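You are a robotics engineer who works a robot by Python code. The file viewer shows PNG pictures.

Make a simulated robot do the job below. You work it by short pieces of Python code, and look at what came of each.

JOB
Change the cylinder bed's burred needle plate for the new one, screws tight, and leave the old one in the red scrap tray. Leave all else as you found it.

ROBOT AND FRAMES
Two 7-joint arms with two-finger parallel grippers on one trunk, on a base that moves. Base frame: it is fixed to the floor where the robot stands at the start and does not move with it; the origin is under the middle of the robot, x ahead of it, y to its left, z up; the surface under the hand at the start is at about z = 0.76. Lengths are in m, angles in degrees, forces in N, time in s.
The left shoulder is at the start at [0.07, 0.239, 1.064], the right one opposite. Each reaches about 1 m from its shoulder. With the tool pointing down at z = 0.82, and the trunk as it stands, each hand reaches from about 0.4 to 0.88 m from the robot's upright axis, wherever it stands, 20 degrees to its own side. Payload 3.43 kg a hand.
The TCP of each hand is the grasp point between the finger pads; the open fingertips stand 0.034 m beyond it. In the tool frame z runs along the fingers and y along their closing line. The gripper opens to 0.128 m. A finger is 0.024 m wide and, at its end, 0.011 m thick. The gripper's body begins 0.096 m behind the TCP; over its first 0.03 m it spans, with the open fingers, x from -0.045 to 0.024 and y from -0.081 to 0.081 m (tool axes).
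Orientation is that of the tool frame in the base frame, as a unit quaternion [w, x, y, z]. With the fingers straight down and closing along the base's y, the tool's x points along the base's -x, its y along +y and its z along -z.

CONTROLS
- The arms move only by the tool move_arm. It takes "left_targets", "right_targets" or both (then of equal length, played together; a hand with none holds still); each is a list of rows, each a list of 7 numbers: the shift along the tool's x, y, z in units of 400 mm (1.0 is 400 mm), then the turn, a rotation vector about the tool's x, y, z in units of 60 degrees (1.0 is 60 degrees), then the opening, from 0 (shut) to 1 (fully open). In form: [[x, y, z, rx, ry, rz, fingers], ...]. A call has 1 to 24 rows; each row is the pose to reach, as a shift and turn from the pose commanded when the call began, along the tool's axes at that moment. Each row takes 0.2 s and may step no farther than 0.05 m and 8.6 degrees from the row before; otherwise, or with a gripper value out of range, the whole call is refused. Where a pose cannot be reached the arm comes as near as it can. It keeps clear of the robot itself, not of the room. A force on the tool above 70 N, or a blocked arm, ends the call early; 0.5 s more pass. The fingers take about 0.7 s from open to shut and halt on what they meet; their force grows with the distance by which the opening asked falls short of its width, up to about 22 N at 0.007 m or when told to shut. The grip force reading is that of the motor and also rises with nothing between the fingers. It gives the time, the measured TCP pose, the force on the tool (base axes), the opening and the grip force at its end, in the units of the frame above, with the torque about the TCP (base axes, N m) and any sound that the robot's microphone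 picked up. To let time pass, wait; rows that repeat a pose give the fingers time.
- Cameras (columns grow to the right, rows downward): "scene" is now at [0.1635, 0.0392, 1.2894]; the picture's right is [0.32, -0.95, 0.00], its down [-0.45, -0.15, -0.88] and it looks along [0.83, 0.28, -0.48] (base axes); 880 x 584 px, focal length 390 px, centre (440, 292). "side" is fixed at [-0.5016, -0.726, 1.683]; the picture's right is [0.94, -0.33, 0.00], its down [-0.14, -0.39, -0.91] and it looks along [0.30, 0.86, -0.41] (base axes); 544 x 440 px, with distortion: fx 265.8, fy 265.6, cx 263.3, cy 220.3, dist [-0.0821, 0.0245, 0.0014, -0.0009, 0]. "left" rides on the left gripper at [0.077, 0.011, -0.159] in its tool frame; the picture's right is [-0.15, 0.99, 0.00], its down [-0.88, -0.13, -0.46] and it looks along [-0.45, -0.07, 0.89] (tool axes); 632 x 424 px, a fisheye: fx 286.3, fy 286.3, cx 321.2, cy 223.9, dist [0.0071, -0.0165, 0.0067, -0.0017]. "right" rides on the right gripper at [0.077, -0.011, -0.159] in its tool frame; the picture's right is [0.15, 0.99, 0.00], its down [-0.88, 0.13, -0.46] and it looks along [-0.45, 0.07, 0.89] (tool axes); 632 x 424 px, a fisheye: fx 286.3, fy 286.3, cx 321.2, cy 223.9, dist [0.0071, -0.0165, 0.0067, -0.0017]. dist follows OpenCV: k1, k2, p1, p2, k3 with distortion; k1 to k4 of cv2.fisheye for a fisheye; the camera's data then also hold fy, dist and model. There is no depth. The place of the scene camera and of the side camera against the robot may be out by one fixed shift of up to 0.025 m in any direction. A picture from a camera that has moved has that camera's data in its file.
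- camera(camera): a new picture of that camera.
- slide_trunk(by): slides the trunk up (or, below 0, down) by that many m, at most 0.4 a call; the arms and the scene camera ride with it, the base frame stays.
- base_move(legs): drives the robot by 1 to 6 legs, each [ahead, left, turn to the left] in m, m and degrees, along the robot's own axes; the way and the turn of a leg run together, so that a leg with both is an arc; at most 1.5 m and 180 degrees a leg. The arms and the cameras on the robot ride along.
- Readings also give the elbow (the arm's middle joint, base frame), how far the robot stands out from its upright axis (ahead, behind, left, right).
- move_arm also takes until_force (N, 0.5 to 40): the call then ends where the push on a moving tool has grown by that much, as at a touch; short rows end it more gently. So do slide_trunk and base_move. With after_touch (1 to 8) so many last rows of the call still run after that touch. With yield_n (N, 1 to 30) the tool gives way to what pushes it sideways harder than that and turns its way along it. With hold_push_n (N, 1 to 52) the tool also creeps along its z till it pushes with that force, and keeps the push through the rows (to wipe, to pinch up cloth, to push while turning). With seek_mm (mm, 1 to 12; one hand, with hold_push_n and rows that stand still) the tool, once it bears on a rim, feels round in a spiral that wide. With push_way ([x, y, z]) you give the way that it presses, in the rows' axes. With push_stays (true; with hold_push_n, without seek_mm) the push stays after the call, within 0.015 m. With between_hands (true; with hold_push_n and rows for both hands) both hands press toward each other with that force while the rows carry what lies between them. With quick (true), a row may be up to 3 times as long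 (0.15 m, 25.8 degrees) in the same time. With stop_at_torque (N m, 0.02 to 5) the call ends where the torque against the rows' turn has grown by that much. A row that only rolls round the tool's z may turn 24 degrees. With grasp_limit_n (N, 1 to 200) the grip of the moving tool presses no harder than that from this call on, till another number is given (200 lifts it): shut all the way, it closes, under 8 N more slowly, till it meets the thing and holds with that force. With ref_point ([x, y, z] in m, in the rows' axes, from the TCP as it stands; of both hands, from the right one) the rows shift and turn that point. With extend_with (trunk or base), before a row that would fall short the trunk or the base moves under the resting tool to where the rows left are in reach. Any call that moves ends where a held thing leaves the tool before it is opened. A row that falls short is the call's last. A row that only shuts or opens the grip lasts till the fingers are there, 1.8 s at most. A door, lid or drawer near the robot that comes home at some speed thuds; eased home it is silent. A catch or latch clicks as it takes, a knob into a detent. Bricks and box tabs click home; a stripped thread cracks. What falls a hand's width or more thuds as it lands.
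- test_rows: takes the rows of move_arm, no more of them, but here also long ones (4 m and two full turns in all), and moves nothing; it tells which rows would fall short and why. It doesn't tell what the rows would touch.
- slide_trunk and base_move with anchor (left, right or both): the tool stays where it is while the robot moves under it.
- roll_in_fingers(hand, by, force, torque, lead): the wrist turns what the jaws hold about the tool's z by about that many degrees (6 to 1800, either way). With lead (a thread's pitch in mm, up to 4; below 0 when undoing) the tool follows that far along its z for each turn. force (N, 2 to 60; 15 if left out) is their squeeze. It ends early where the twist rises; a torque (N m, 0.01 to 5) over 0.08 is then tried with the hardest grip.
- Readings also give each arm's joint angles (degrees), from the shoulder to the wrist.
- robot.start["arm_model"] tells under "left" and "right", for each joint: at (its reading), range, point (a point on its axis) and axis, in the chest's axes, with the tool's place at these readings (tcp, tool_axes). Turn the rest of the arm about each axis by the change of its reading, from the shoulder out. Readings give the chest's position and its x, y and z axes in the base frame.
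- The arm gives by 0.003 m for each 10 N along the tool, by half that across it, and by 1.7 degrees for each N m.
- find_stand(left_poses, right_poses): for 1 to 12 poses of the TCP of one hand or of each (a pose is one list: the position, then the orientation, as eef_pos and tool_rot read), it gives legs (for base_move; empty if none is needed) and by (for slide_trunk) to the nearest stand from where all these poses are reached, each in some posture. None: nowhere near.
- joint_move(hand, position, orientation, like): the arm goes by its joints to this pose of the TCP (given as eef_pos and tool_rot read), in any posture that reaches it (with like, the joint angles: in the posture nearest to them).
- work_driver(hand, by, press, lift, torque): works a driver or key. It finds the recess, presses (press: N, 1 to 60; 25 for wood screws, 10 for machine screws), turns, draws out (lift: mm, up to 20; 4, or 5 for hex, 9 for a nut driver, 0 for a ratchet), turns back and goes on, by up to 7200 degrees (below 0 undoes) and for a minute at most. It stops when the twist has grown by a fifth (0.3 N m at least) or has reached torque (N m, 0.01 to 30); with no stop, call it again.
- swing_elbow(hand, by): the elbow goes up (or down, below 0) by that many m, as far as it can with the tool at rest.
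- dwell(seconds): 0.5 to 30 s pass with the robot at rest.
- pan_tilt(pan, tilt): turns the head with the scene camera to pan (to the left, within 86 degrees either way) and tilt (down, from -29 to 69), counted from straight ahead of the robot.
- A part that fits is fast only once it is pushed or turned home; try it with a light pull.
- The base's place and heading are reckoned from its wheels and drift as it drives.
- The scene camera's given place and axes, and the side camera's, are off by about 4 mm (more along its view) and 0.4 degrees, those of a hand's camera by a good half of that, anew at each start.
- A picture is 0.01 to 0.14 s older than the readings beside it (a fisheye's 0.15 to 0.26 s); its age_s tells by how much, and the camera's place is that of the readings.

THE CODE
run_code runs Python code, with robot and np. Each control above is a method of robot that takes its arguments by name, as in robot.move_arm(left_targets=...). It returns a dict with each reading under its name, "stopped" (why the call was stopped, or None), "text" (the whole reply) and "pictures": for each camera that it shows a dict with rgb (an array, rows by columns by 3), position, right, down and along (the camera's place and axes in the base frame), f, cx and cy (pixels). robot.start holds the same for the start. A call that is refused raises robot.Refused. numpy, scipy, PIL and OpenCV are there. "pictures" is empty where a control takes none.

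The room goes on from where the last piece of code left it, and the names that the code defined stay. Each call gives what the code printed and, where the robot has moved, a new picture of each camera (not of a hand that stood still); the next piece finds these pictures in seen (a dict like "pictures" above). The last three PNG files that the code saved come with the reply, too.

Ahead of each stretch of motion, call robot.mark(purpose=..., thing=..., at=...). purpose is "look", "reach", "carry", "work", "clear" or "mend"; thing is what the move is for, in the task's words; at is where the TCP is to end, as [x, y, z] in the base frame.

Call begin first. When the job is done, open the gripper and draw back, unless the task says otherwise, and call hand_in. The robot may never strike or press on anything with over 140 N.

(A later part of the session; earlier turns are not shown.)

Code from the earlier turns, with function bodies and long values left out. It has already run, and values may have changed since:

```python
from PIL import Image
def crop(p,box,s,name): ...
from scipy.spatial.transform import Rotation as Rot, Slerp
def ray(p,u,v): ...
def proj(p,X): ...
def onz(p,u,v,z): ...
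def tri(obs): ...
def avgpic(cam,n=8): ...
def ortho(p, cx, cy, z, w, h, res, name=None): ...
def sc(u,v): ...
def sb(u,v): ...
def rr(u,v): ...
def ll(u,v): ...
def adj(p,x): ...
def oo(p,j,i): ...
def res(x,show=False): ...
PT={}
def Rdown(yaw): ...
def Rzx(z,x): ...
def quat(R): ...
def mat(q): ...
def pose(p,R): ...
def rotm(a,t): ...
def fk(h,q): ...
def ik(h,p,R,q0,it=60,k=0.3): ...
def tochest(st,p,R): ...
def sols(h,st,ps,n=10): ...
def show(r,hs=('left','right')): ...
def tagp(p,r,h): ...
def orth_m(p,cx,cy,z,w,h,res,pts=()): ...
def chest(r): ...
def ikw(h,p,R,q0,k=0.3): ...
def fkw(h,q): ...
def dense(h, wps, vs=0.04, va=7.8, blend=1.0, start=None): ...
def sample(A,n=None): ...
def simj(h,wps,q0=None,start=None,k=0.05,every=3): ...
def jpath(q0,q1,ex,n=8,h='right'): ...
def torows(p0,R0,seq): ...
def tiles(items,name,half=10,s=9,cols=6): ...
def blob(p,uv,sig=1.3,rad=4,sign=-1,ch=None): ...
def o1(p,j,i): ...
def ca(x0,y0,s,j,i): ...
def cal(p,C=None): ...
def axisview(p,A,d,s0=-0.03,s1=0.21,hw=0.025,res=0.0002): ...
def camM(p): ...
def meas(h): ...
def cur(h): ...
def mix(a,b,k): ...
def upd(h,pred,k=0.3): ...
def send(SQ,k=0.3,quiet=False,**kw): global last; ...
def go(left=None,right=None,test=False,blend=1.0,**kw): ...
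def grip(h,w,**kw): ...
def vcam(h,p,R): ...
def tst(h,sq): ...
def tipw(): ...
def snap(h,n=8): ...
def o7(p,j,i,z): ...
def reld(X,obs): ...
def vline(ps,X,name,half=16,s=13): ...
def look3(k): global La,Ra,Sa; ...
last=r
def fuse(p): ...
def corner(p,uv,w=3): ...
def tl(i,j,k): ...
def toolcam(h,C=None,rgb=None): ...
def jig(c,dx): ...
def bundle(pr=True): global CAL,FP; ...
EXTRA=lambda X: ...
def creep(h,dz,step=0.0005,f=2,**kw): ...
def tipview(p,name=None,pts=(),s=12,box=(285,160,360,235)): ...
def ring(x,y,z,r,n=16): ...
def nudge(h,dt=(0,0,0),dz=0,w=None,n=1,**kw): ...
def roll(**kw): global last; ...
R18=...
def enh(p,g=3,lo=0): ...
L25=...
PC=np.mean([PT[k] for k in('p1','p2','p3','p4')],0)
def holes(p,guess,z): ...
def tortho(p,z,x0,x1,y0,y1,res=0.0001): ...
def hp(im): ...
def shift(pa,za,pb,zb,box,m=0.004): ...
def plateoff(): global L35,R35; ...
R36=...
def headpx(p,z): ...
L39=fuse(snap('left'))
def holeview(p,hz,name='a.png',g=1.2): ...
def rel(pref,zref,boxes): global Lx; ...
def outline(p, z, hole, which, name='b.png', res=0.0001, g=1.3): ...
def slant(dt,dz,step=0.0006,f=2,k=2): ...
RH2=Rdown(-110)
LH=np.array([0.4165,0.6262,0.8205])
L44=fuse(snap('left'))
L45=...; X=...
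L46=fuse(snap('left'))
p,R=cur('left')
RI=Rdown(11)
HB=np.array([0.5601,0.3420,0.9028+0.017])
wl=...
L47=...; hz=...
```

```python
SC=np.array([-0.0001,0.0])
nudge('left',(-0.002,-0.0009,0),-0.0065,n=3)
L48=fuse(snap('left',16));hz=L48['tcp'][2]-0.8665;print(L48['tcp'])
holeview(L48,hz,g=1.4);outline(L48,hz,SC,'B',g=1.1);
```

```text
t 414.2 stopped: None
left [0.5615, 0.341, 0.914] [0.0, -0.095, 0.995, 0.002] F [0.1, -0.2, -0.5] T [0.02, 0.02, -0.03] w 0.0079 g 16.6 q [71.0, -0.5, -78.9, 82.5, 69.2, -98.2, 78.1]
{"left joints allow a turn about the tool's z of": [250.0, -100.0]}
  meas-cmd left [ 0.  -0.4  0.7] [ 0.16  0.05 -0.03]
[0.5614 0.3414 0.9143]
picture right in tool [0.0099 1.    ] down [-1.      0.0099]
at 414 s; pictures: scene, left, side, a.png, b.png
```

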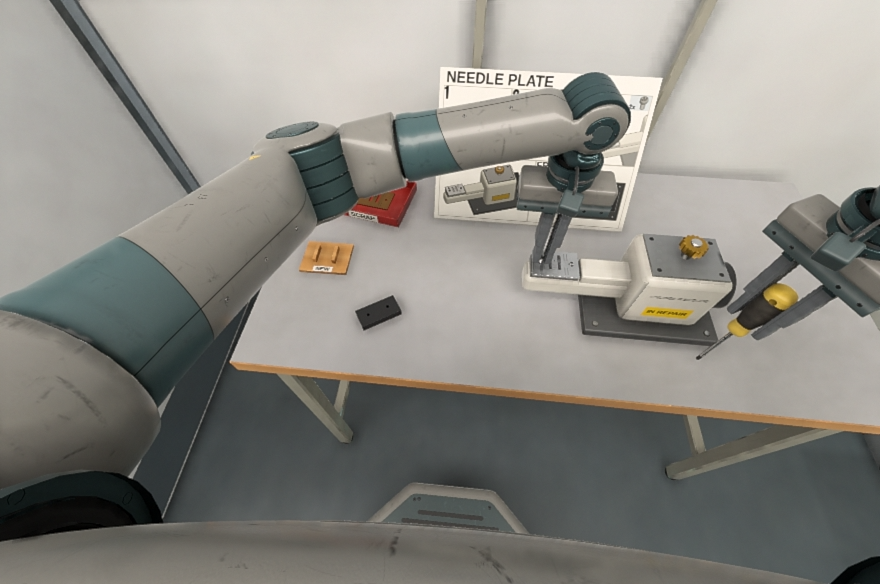

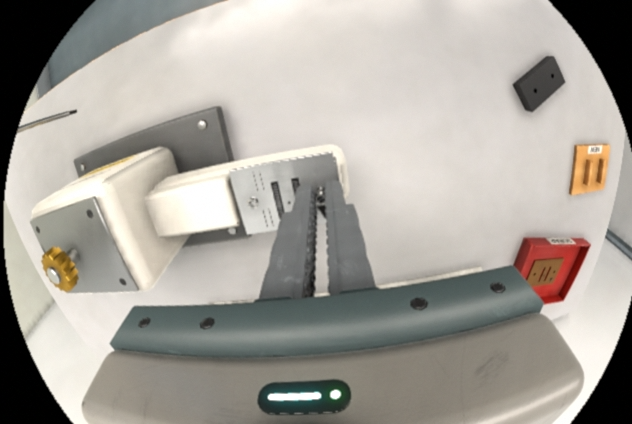

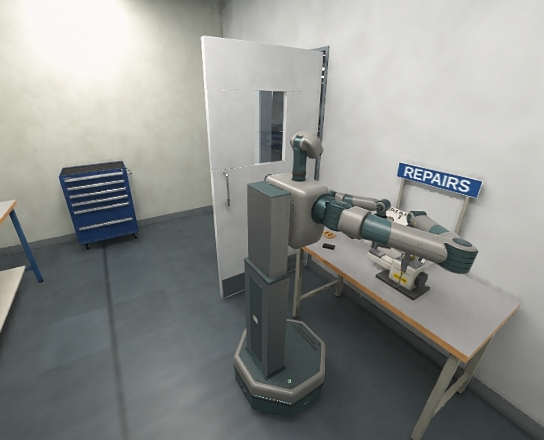

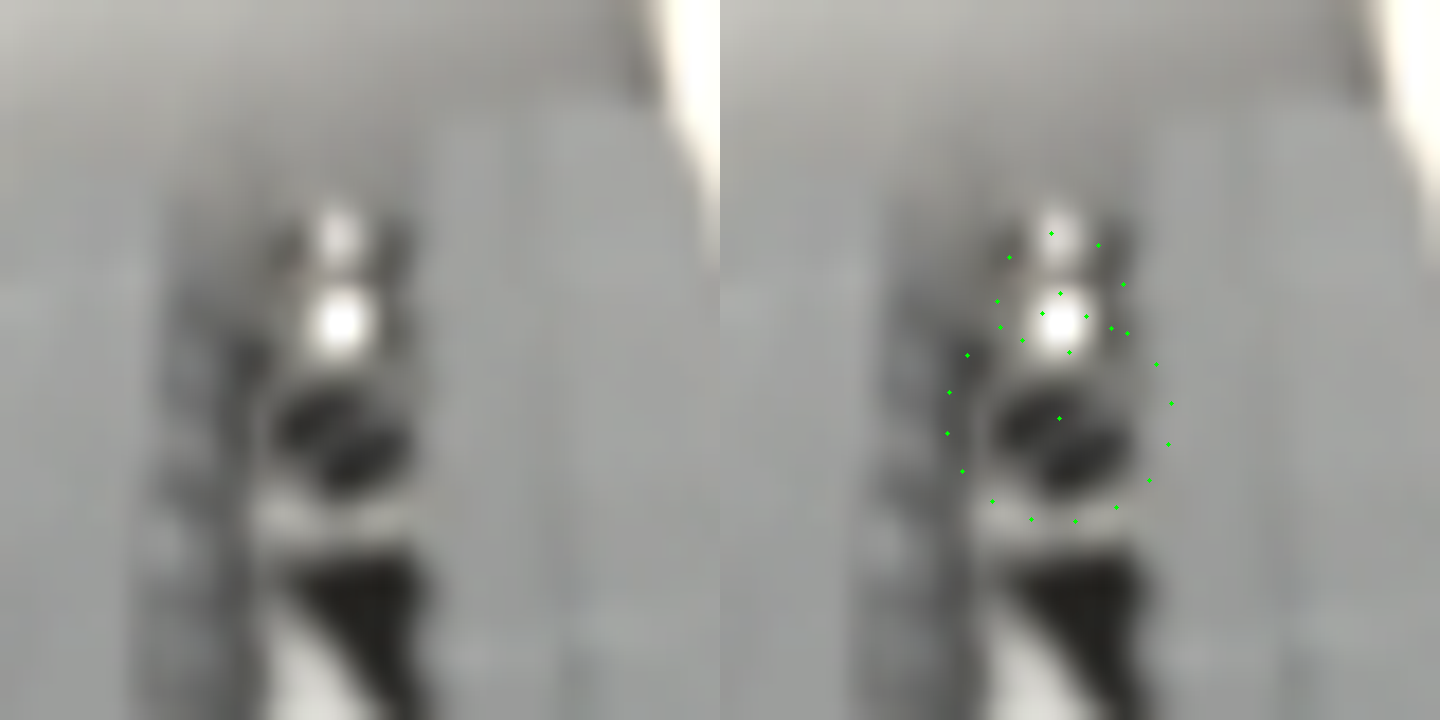

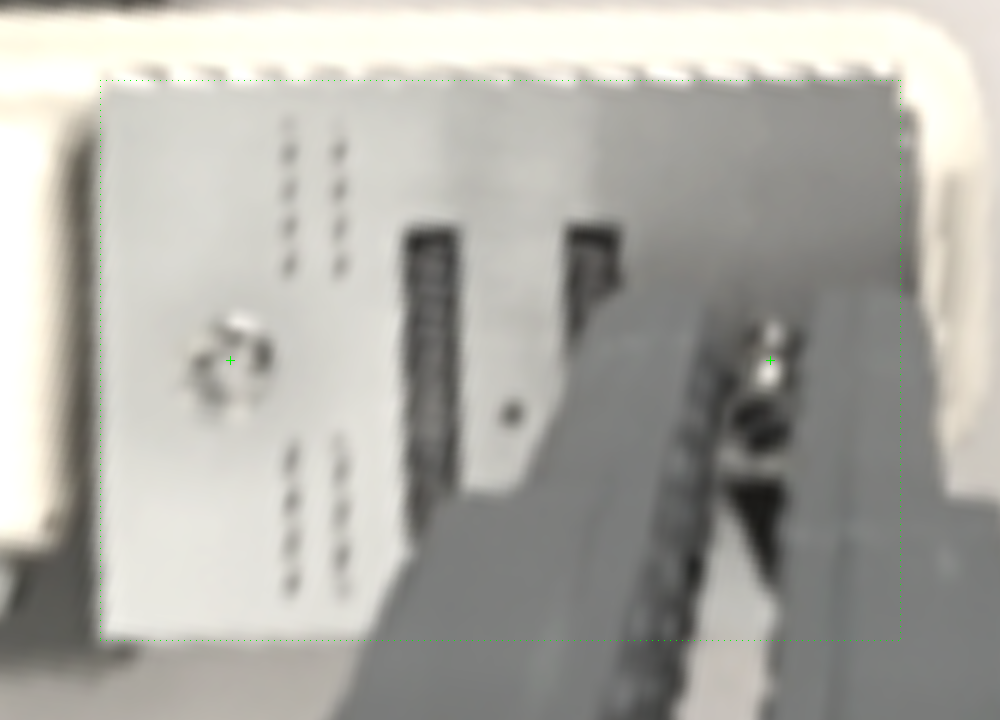

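```python
S48=snap('scene',16)
creep('left',-0.0024,step=0.0008,f=1.8)
L49=fuse(snap('left',24));S49=snap('scene',16);hz=L49['tcp'][2]-0.8665;print(L49['tcp'])
def screwpts(x,tilt,L=0.008,zu=0.036):
    Rm=Rot.from_euler('y',tilt,degrees=True).as_matrix();o=np.array([x,0,zu-0.0015])
    return [o+Rm@np.array(q) for q in ring(0,0,0.0015,.0045,20)+ring(0,0,-0.002,.003,12)+ring(0,0,0.0015+L,.0024,12)]
bx=(308,178,334,212)
Image.fromarray(np.vstack([np.hstack([tipview(enh(p,g),None,[],s=14,box=bx) for p,g in((L25,2),(L47,1.4),(L48,1.4),(L49,1.4))]),np.hstack([tipview(enh(p,g),None,screwpts(x,t),s=14,box=bx) for p,g,x,t in((L25,2,-.0007,0),(L46,1.2,-.0005,0),(L49,1.4,-.0003,0),(L49,1.4,0.0004,14))])])).save('a.png')
tiles([('S',p,proj(cal(p),PT['sB'])) for p in(S48,S49)],'b.png',14,20,2)
```

```text
t 415.2 stopped: None
left [0.5614, 0.3417, 0.911] [0.0, -0.093, 0.996, 0.003] F [-0.9, -0.2, -0.4] T [0.03, 0.02, 0.0] w 0.0079 g 16.2 q [70.9, -0.5, -79.0, 82.4, 69.1, -98.0, 78.1]
{"left joints allow a turn about the tool's z of": [250.0, -100.0]}
  meas-cmd left [-0.1  0.4 -0.1] [ 0.22  0.05 -0.26]
[0.5613 0.3423 0.9117]
at 415 s; pictures: scene, side, a.png, b.png
```

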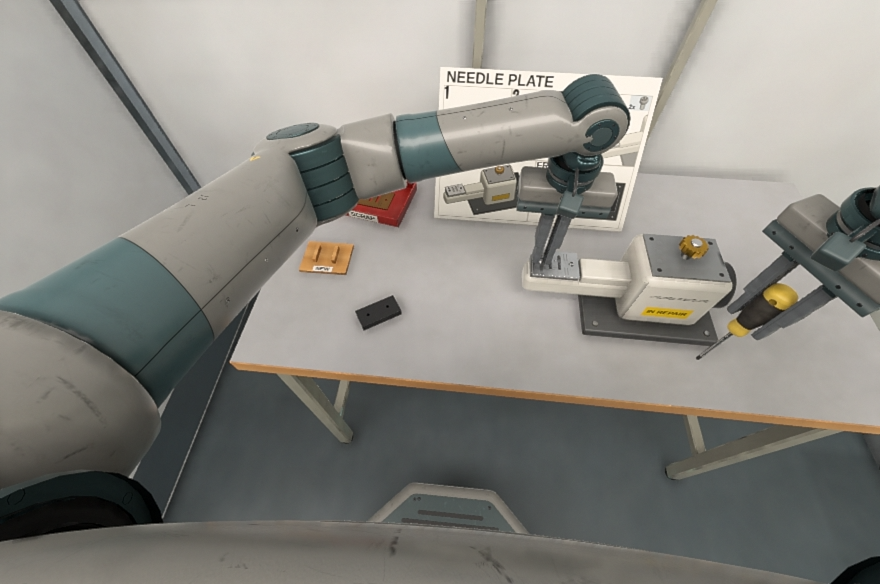

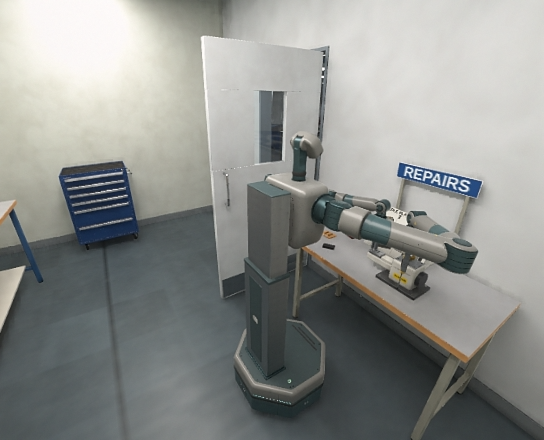

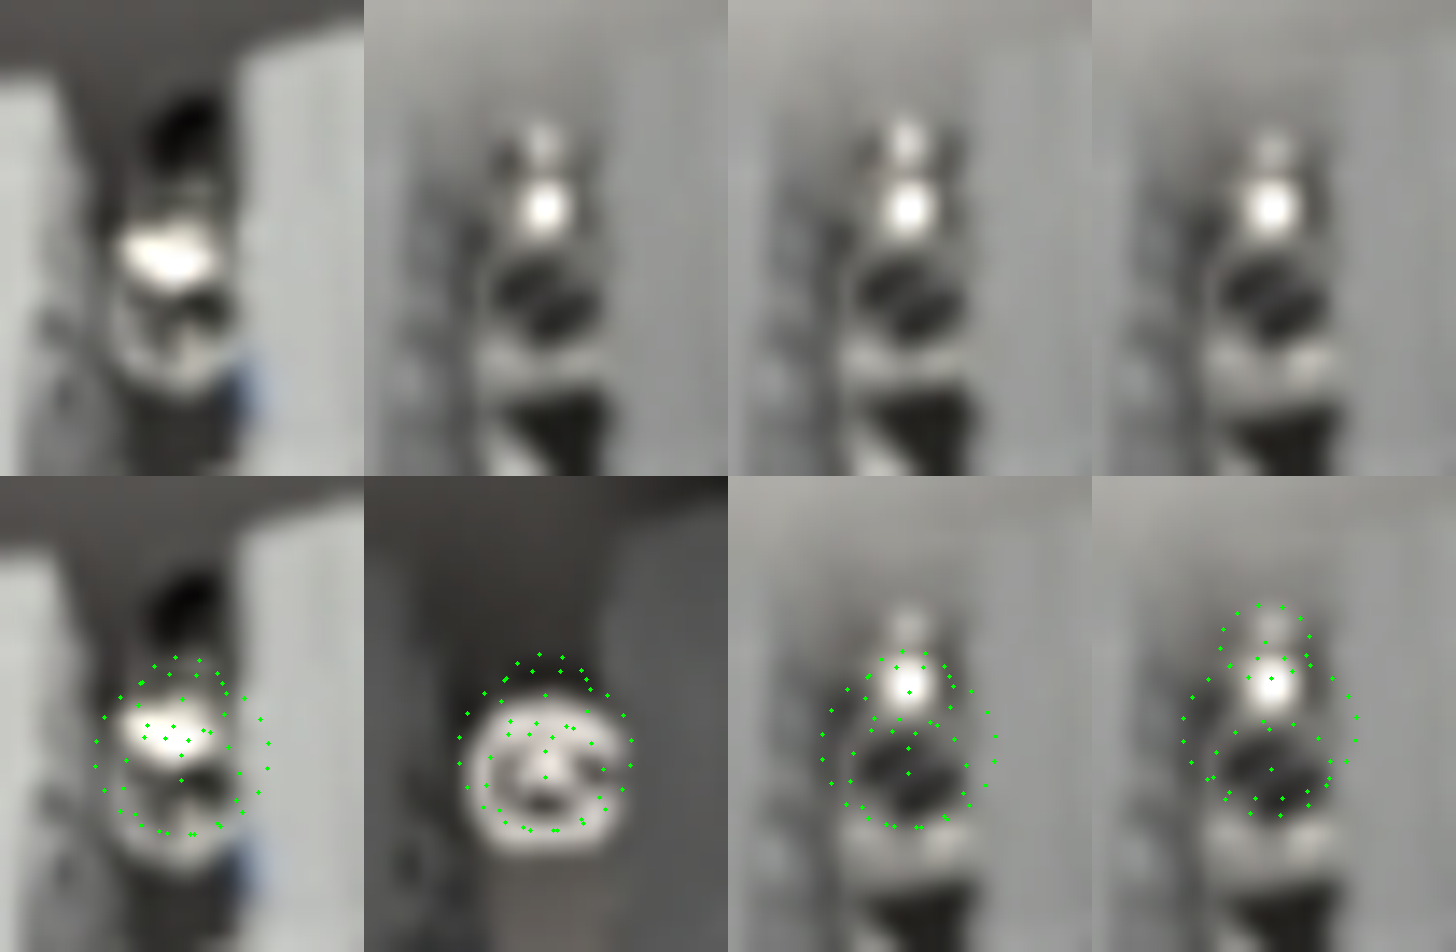

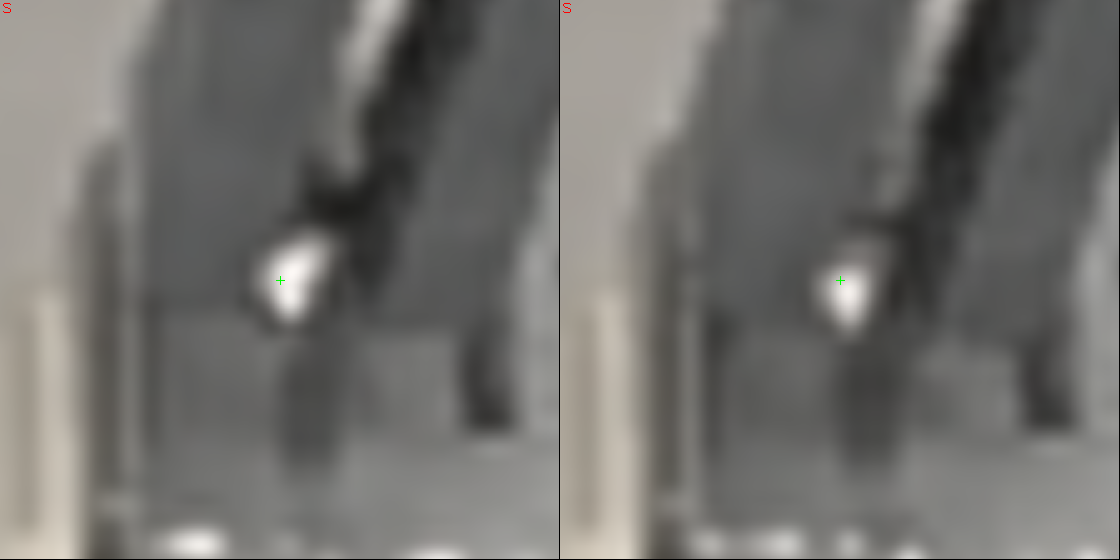

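```python
nudge('left',(-0.0019,0,0),0,n=2)
L50=fuse(snap('left',16))
creep('left',-0.003,step=0.0005,f=1.8)
L51=fuse(snap('left',16));hz=L51['tcp'][2]-0.8665;print(L50['tcp'],L51['tcp'])
Image.fromarray(np.hstack([tipview(enh(p,1.4),None,[],s=16,box=bx) for p in(L49,L50,L51)])).save('a.png')
outline(L51,hz,(0,0),'B',g=1.1);
```

```text
t 415.8 stopped: None
left [0.5629, 0.3417, 0.9106] [-0.001, -0.093, 0.996, 0.003] F [-0.8, 0.5, 0.2] T [-0.01, 0.05, -0.01] w 0.0079 g 16.2 q [70.9, -0.6, -79.0, 82.0, 69.1, -97.9, 77.7]
{"left joints allow a turn about the tool's z of": [250.0, -100.0]}
  meas-cmd left [-0.4 -0.1 -0.5] [ 0.15  0.15 -0.18]
t 416.9 stopped: stopped in row 3 (left hand): the force on the tool changed by as much as was asked; the commanded pose now lies on the row's line, as far along as the tool got
left [0.5628, 0.3416, 0.9103] [0.0, -0.094, 0.996, 0.003] F [-0.2, -0.1, 0.0] T [-0.01, -0.01, -0.03] w 0.0079 g 16.7 q [70.9, -0.6, -79.0, 82.0, 69.0, -97.9, 77.7]
{"left joints allow a turn about the tool's z of": [250.0, -100.0], 'stopped in row 3 (left hand)': "the force on the tool changed by as much as was asked; the commanded pose now lies on the row's line, as far along as the tool got"}
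  meas-cmd left [-0.4 -0.1  2.4] [ 0.11 -0.01 -0.01]
[0.5631 0.3423 0.9115] [0.5631 0.3422 0.9112]
picture right in tool [0.0111 0.9999] down [-0.9999  0.0111]
at 417 s; pictures: scene, side, a.png, b.png
```

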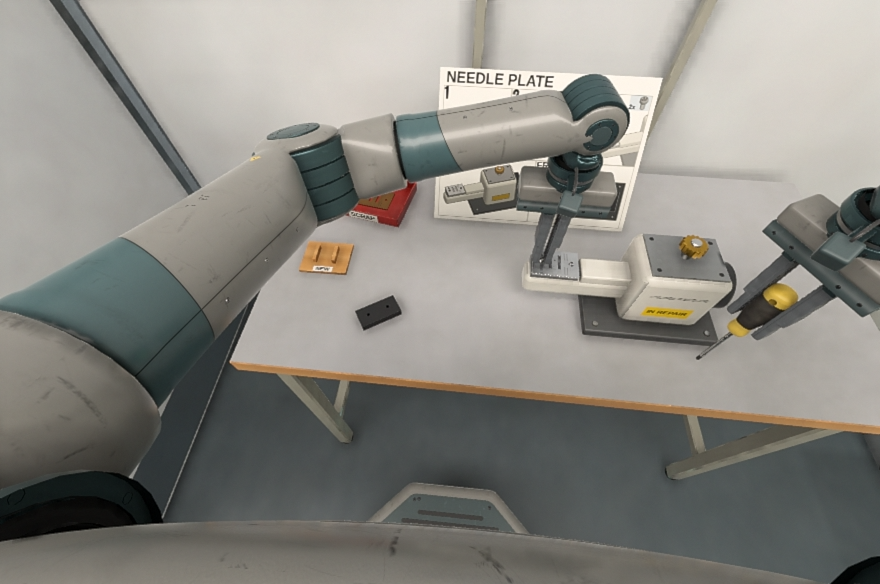

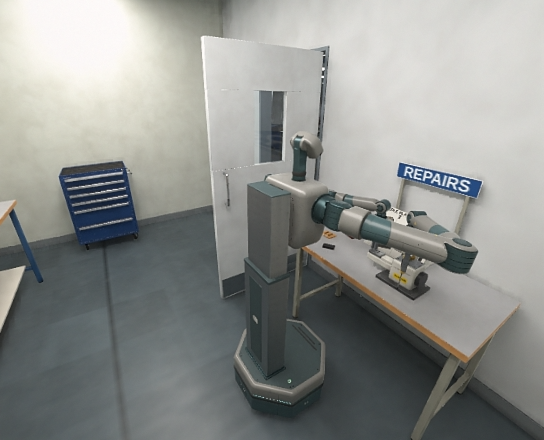

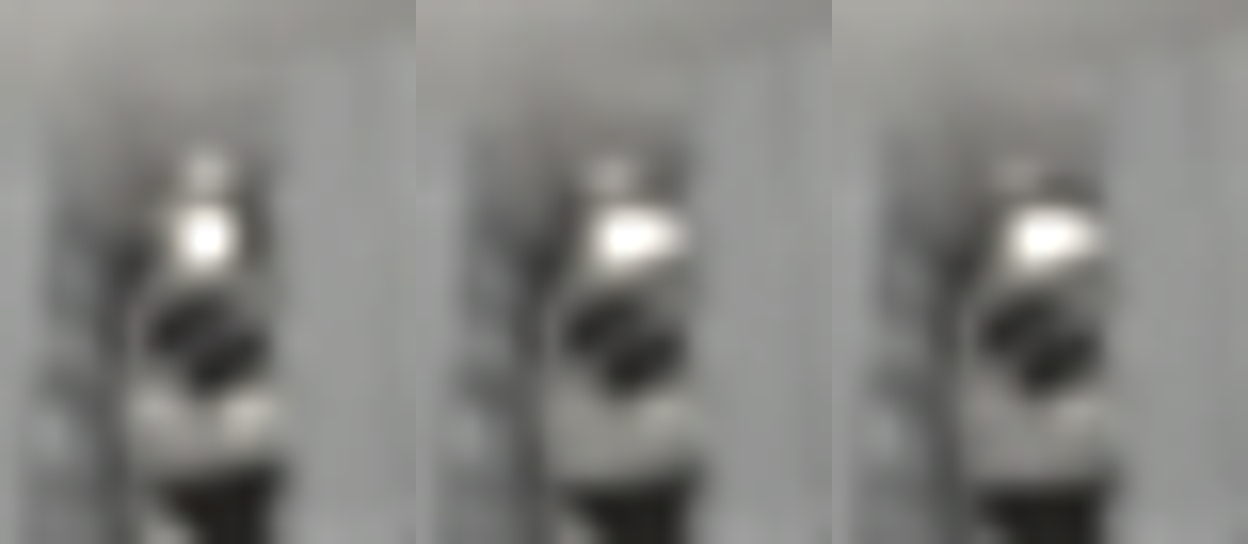

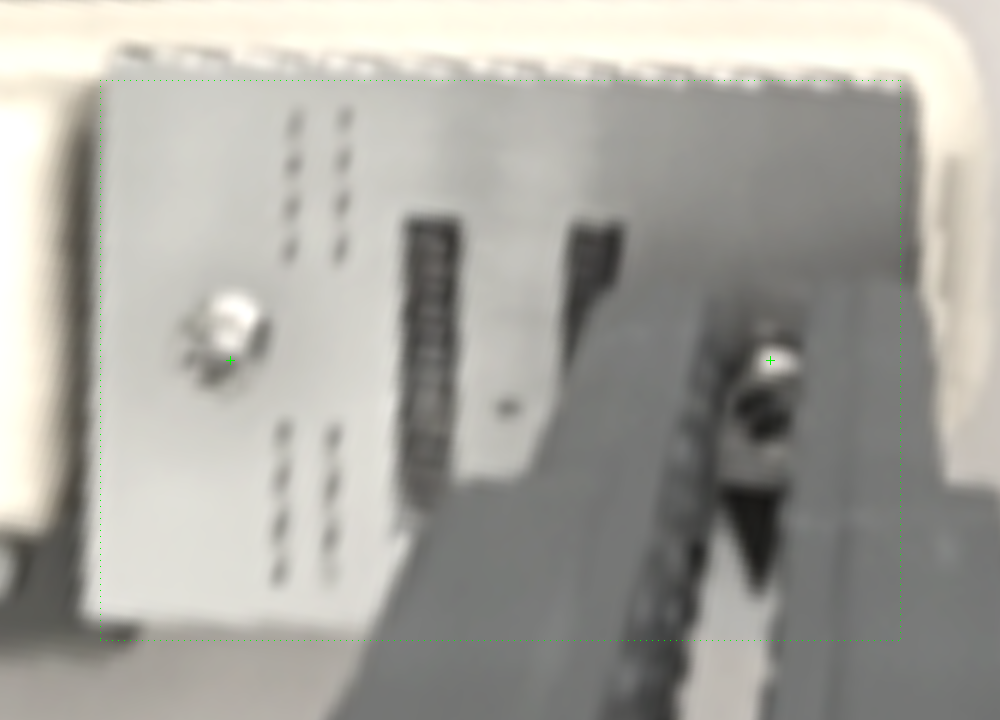

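```python
robot.mark(purpose='mend',thing='new needle plate',at=[0.5608,0.3417,0.911])
nudge('left',(0.0023,0,0),0.0007,n=3)
L52=fuse(snap('left',16));R52=snap('right',16);hz=L52['tcp'][2]-0.8665;print(L52['tcp'])
outline(L52,hz,(0,0),'B',g=1.1)
tiles([(n,p,proj(cal(R36),PC)) for n,p in(('R',R36),('R',R52))],'c.png',44,8,2)
```

```text
t 417.8 stopped: None
left [0.5621, 0.3421, 0.9115] [0.0, -0.093, 0.996, 0.004] F [0.1, 0.0, -0.2] T [0.0, -0.02, 0.0] w 0.0079 g 16.8 q [70.8, -0.6, -79.0, 82.4, 69.0, -98.1, 78.1]
{"left joints allow a turn about the tool's z of": [250.0, -100.0]}
  meas-cmd left [1.6 0.9 0.5] [ 0.11  0.01 -0.11]
[0.5619 0.3421 0.9118]
picture right in tool [0.013  0.9999] down [-0.9999  0.013 ]
at 418 s; pictures: scene, side, b.png, c.png
```

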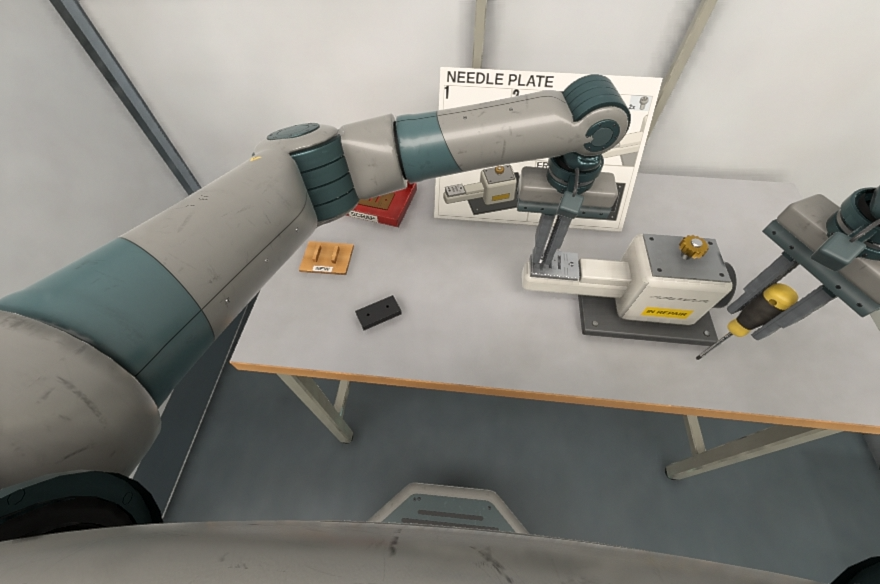

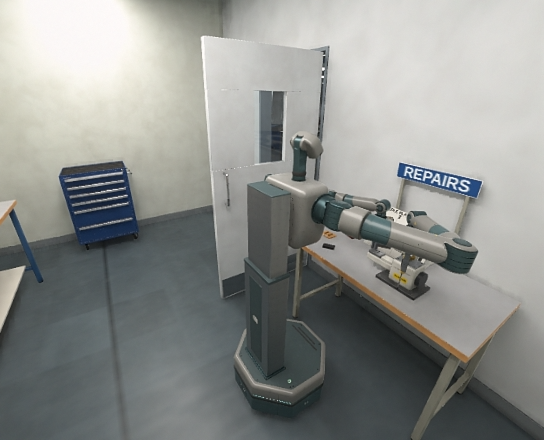

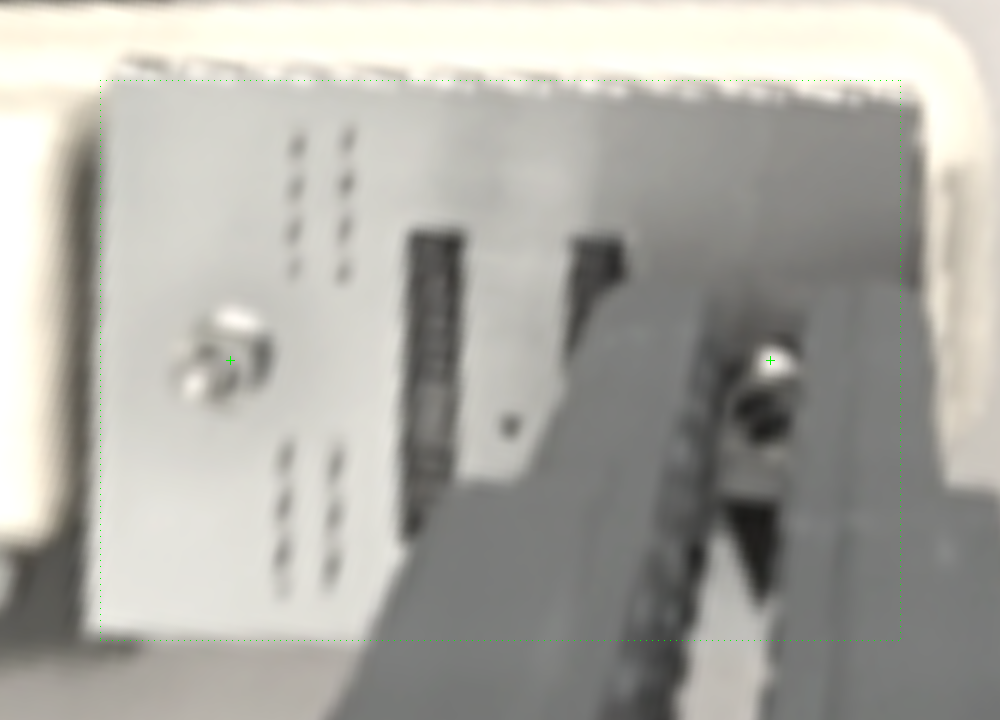

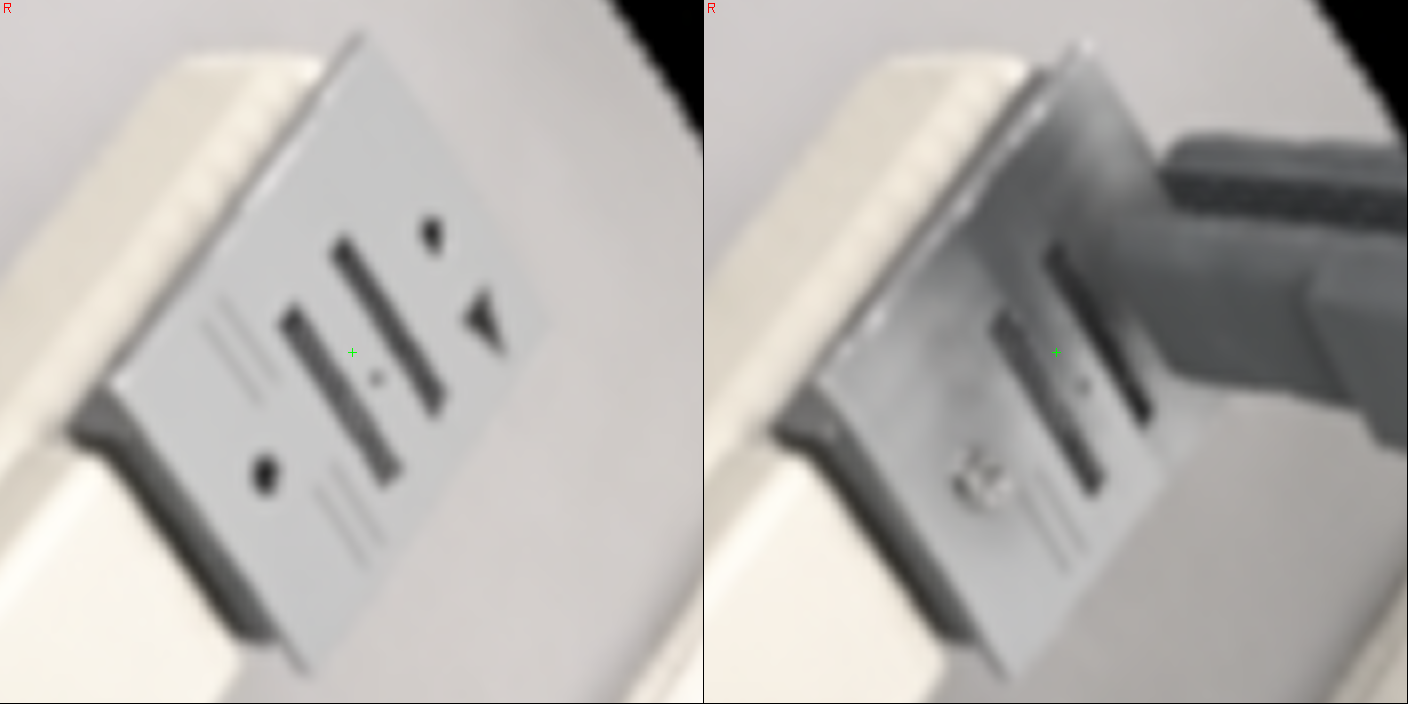

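```python
nudge('left',(0.0018,0,0),0,n=3)
L53=fuse(snap('left',16));R53=snap('right',16);hz=L53['tcp'][2]-0.8665;print(L53['tcp'])
outline(L53,0.0452,(0,0),'B',g=1.1)
def tiles_fixed(ps,name): tiles([('R',p,proj(cal(R36),PC)) for p in ps],name,44,8,2)
tiles_fixed((R36,R53),'c.png')
Image.fromarray(np.hstack([tipview(enh(p,1.4),None,[],s=14,box=bx) for p in(L49,L51,L52,L53)])).save('a.png')
```

```text
t 418.4 stopped: None
left [0.5598, 0.3395, 0.9096] [0.0, -0.093, 0.996, 0.004] F [0.1, 0.5, -0.3] T [-0.02, -0.02, -0.03] w 0.0079 g 16.1 q [70.8, -0.6, -79.0, 82.7, 69.0, -98.1, 78.3]
{"left joints allow a turn about the tool's z of": [250.0, -100.0]}
  meas-cmd left [ 0.6 -1.6 -1.5] [ 0.08  0.01 -0.08]
[0.5603 0.3401 0.9112]
picture right in tool [0.0135 0.9999] down [-0.9999  0.0135]
at 418 s; pictures: scene, side, b.png, c.png, a.png
```

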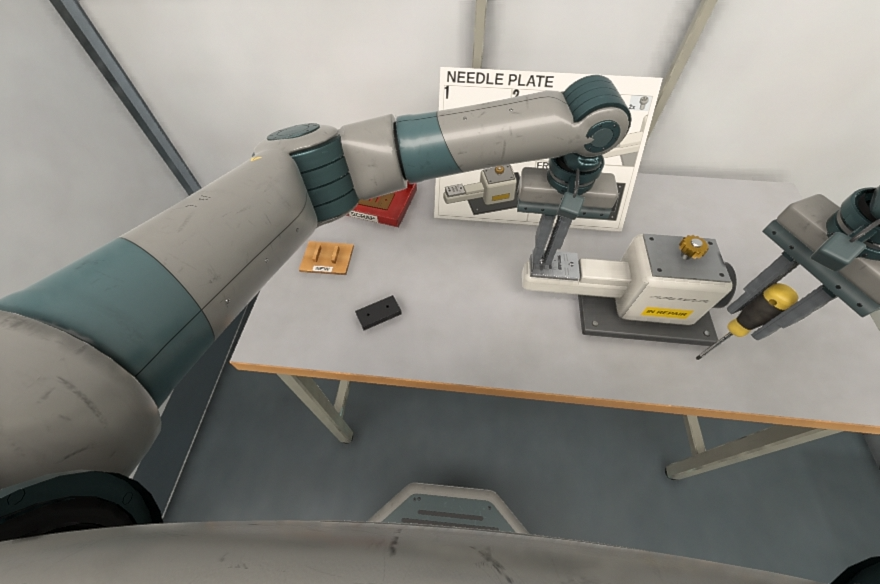

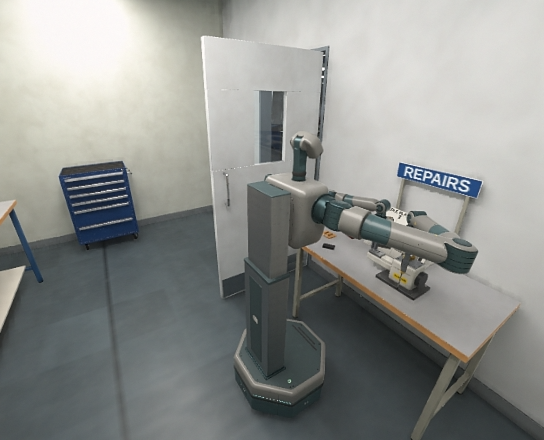

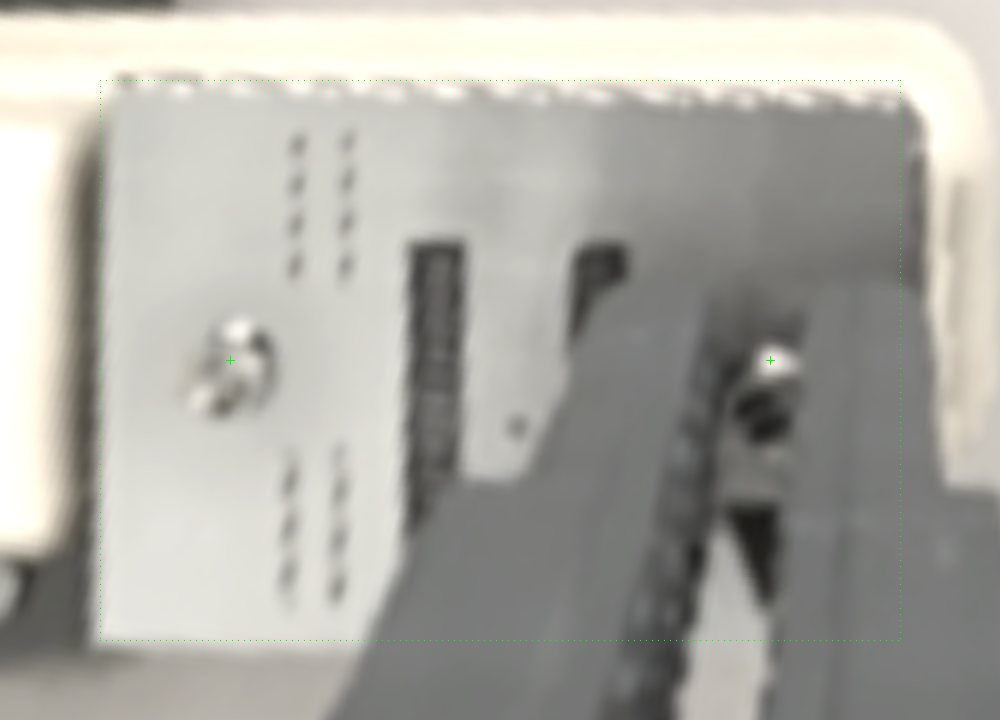

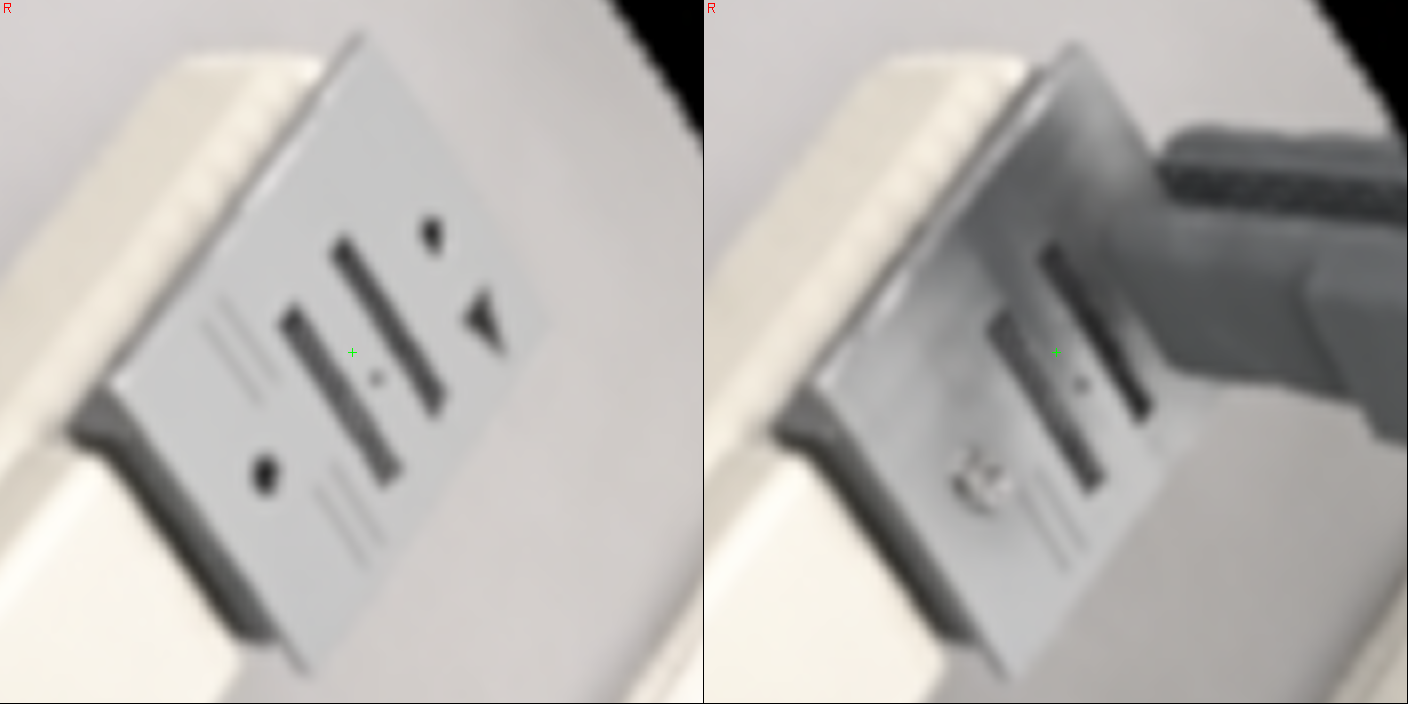

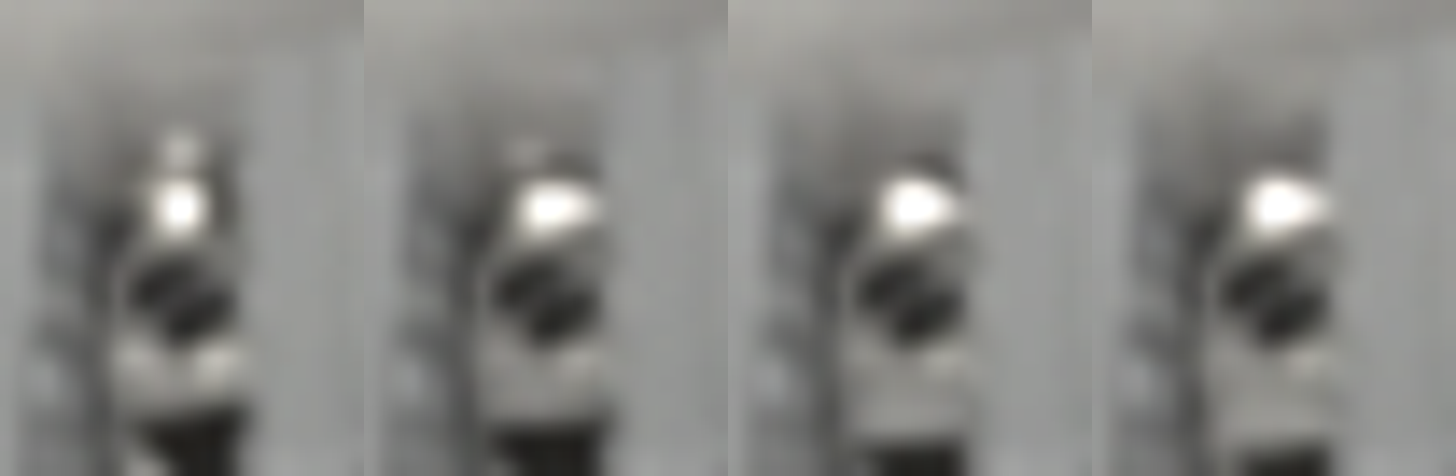

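```python
robot.mark(purpose='carry',thing='outer needle plate screw',at=[0.56,0.3415,0.907])
slant((0.0003,0.0003),-0.007,step=0.0005,f=2)
L54=fuse(snap('left',16));R54=snap('right',16);hz=L54['tcp'][2]-0.8665;print(L54['tcp'])
outline(L54,hz,(0,0),'B',g=1.1)
Image.fromarray(np.hstack([tipview(enh(p,1.4),None,[],s=14,box=bx) for p in(L53,L54)])).save('a.png')
```

```text
t 420.0 stopped: stopped in row 5 (left hand): the force on the tool changed by as much as was asked; the commanded pose now lies on the row's line, as far along as the tool got
left [0.5588, 0.342, 0.9096] [0.0, -0.093, 0.996, 0.004] F [0.1, 0.0, 1.2] T [0.03, -0.01, 0.0] w 0.0079 g 16.3 q [70.7, -0.5, -79.0, 82.9, 68.9, -98.2, 78.5]
{"left joints allow a turn about the tool's z of": [250.0, -100.0], 'stopped in row 5 (left hand)': "the force on the tool changed by as much as was asked; the commanded pose now lies on the row's line, as far along as the tool got"}
  meas-cmd left [-0.3  1.1  5.9] [ 0.06  0.01 -0.06]
[0.5594 0.341  0.9104]
picture right in tool [0.0131 0.9999] down [-0.9999  0.0131]
at 420 s; pictures: scene, side, b.png, a.png
```

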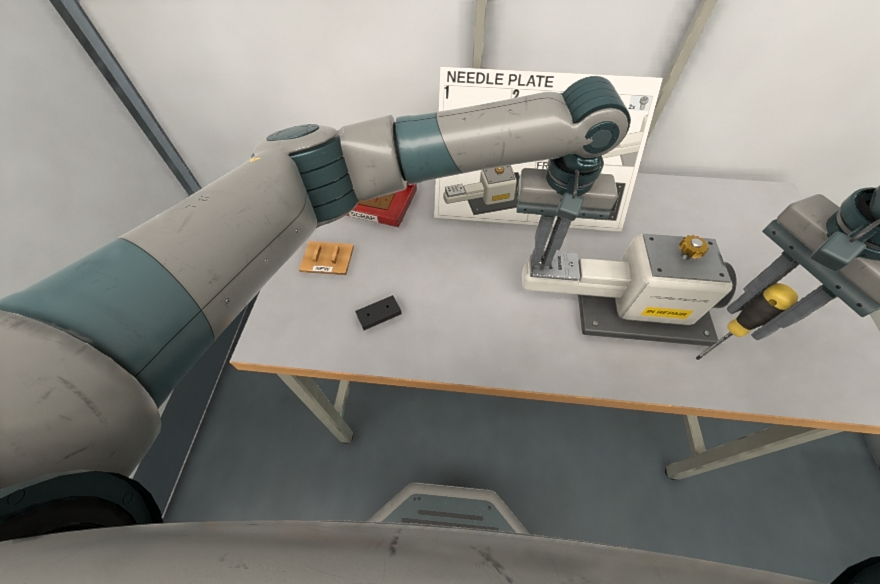

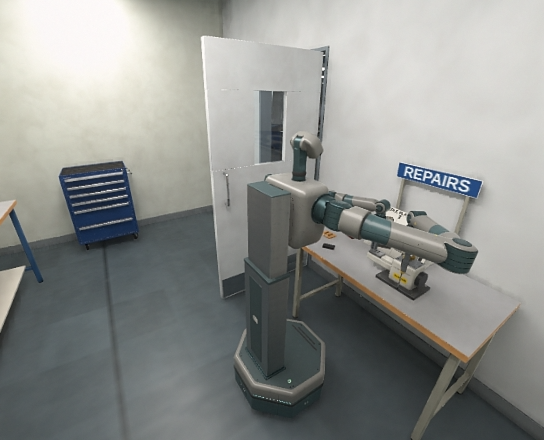

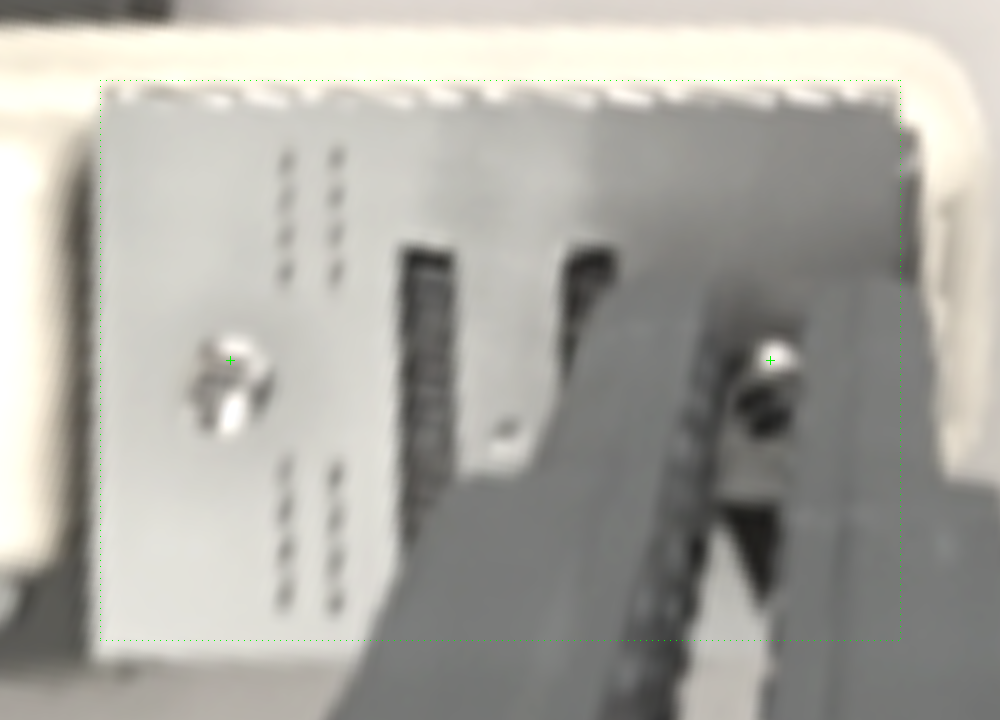

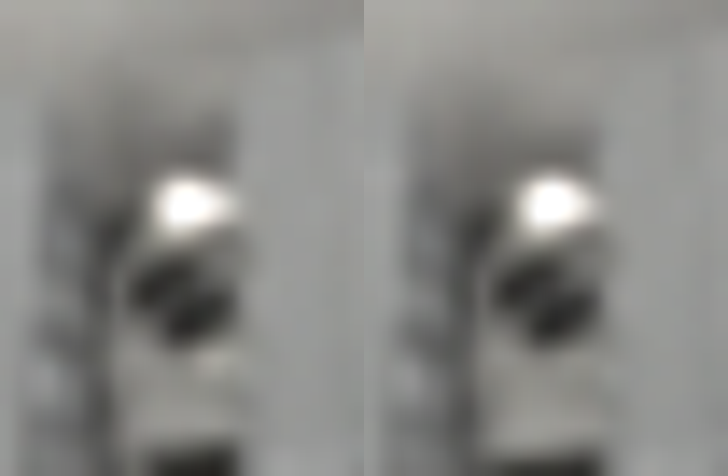

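```python
p,R=cur('left');D=R@[-0.0011,-0.0003,0]
send({'left':[(p+D*0.4+[0,0,0.0014],R,0),(p+D+[0,0,0.0016],R,0)]},k=0)
creep('left',-0.0075,step=0.0005,f=2)
L55=fuse(snap('left',16));R55=snap('right',16);hz=L55['tcp'][2]-0.8665;print(L55['tcp'])
outline(L55,hz,(0,0),'B',g=1.1)
Image.fromarray(np.hstack([tipview(enh(p,1.4),None,[],s=14,box=bx) for p in(L54,L55)])).save('a.png')
```

```text
t 420.8 stopped: None
left [0.56, 0.3406, 0.9125] [0.0, -0.093, 0.996, 0.004] F [-0.3, -0.2, 0.3] T [-0.02, 0.02, -0.01] w 0.0079 g 16.5 q [70.8, -0.5, -78.9, 82.8, 69.0, -98.2, 78.4]
{"left joints allow a turn about the tool's z of": [250.0, -100.0]}
  meas-cmd left [ 0.1 -1.3  1.3] [ 0. -0. -0.]
t 423.0 stopped: stopped in row 9 (left hand): the force on the tool changed by as much as was asked; the commanded pose now lies on the row's line, as far along as the tool got
left [0.5597, 0.3422, 0.9075] [0.0, -0.093, 0.996, 0.004] F [0.1, 1.6, 0.6] T [0.04, 0.0, 0.04] w 0.0079 g 15.8 q [70.5, -0.5, -79.1, 82.6, 68.7, -98.0, 78.2]
{"left joints allow a turn about the tool's z of": [250.0, -100.0], 'stopped in row 9 (left hand)': "the force on the tool changed by as much as was asked; the commanded pose now lies on the row's line, as far along as the tool got"}
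  meas-cmd left [-0.2  0.3  3.8] [ 0. -0. -0.]
[0.56   0.3425 0.9081]
picture right in tool [0.013  0.9999] down [-0.9999  0.013 ]
at 423 s; pictures: scene, side, b.png, a.png
```

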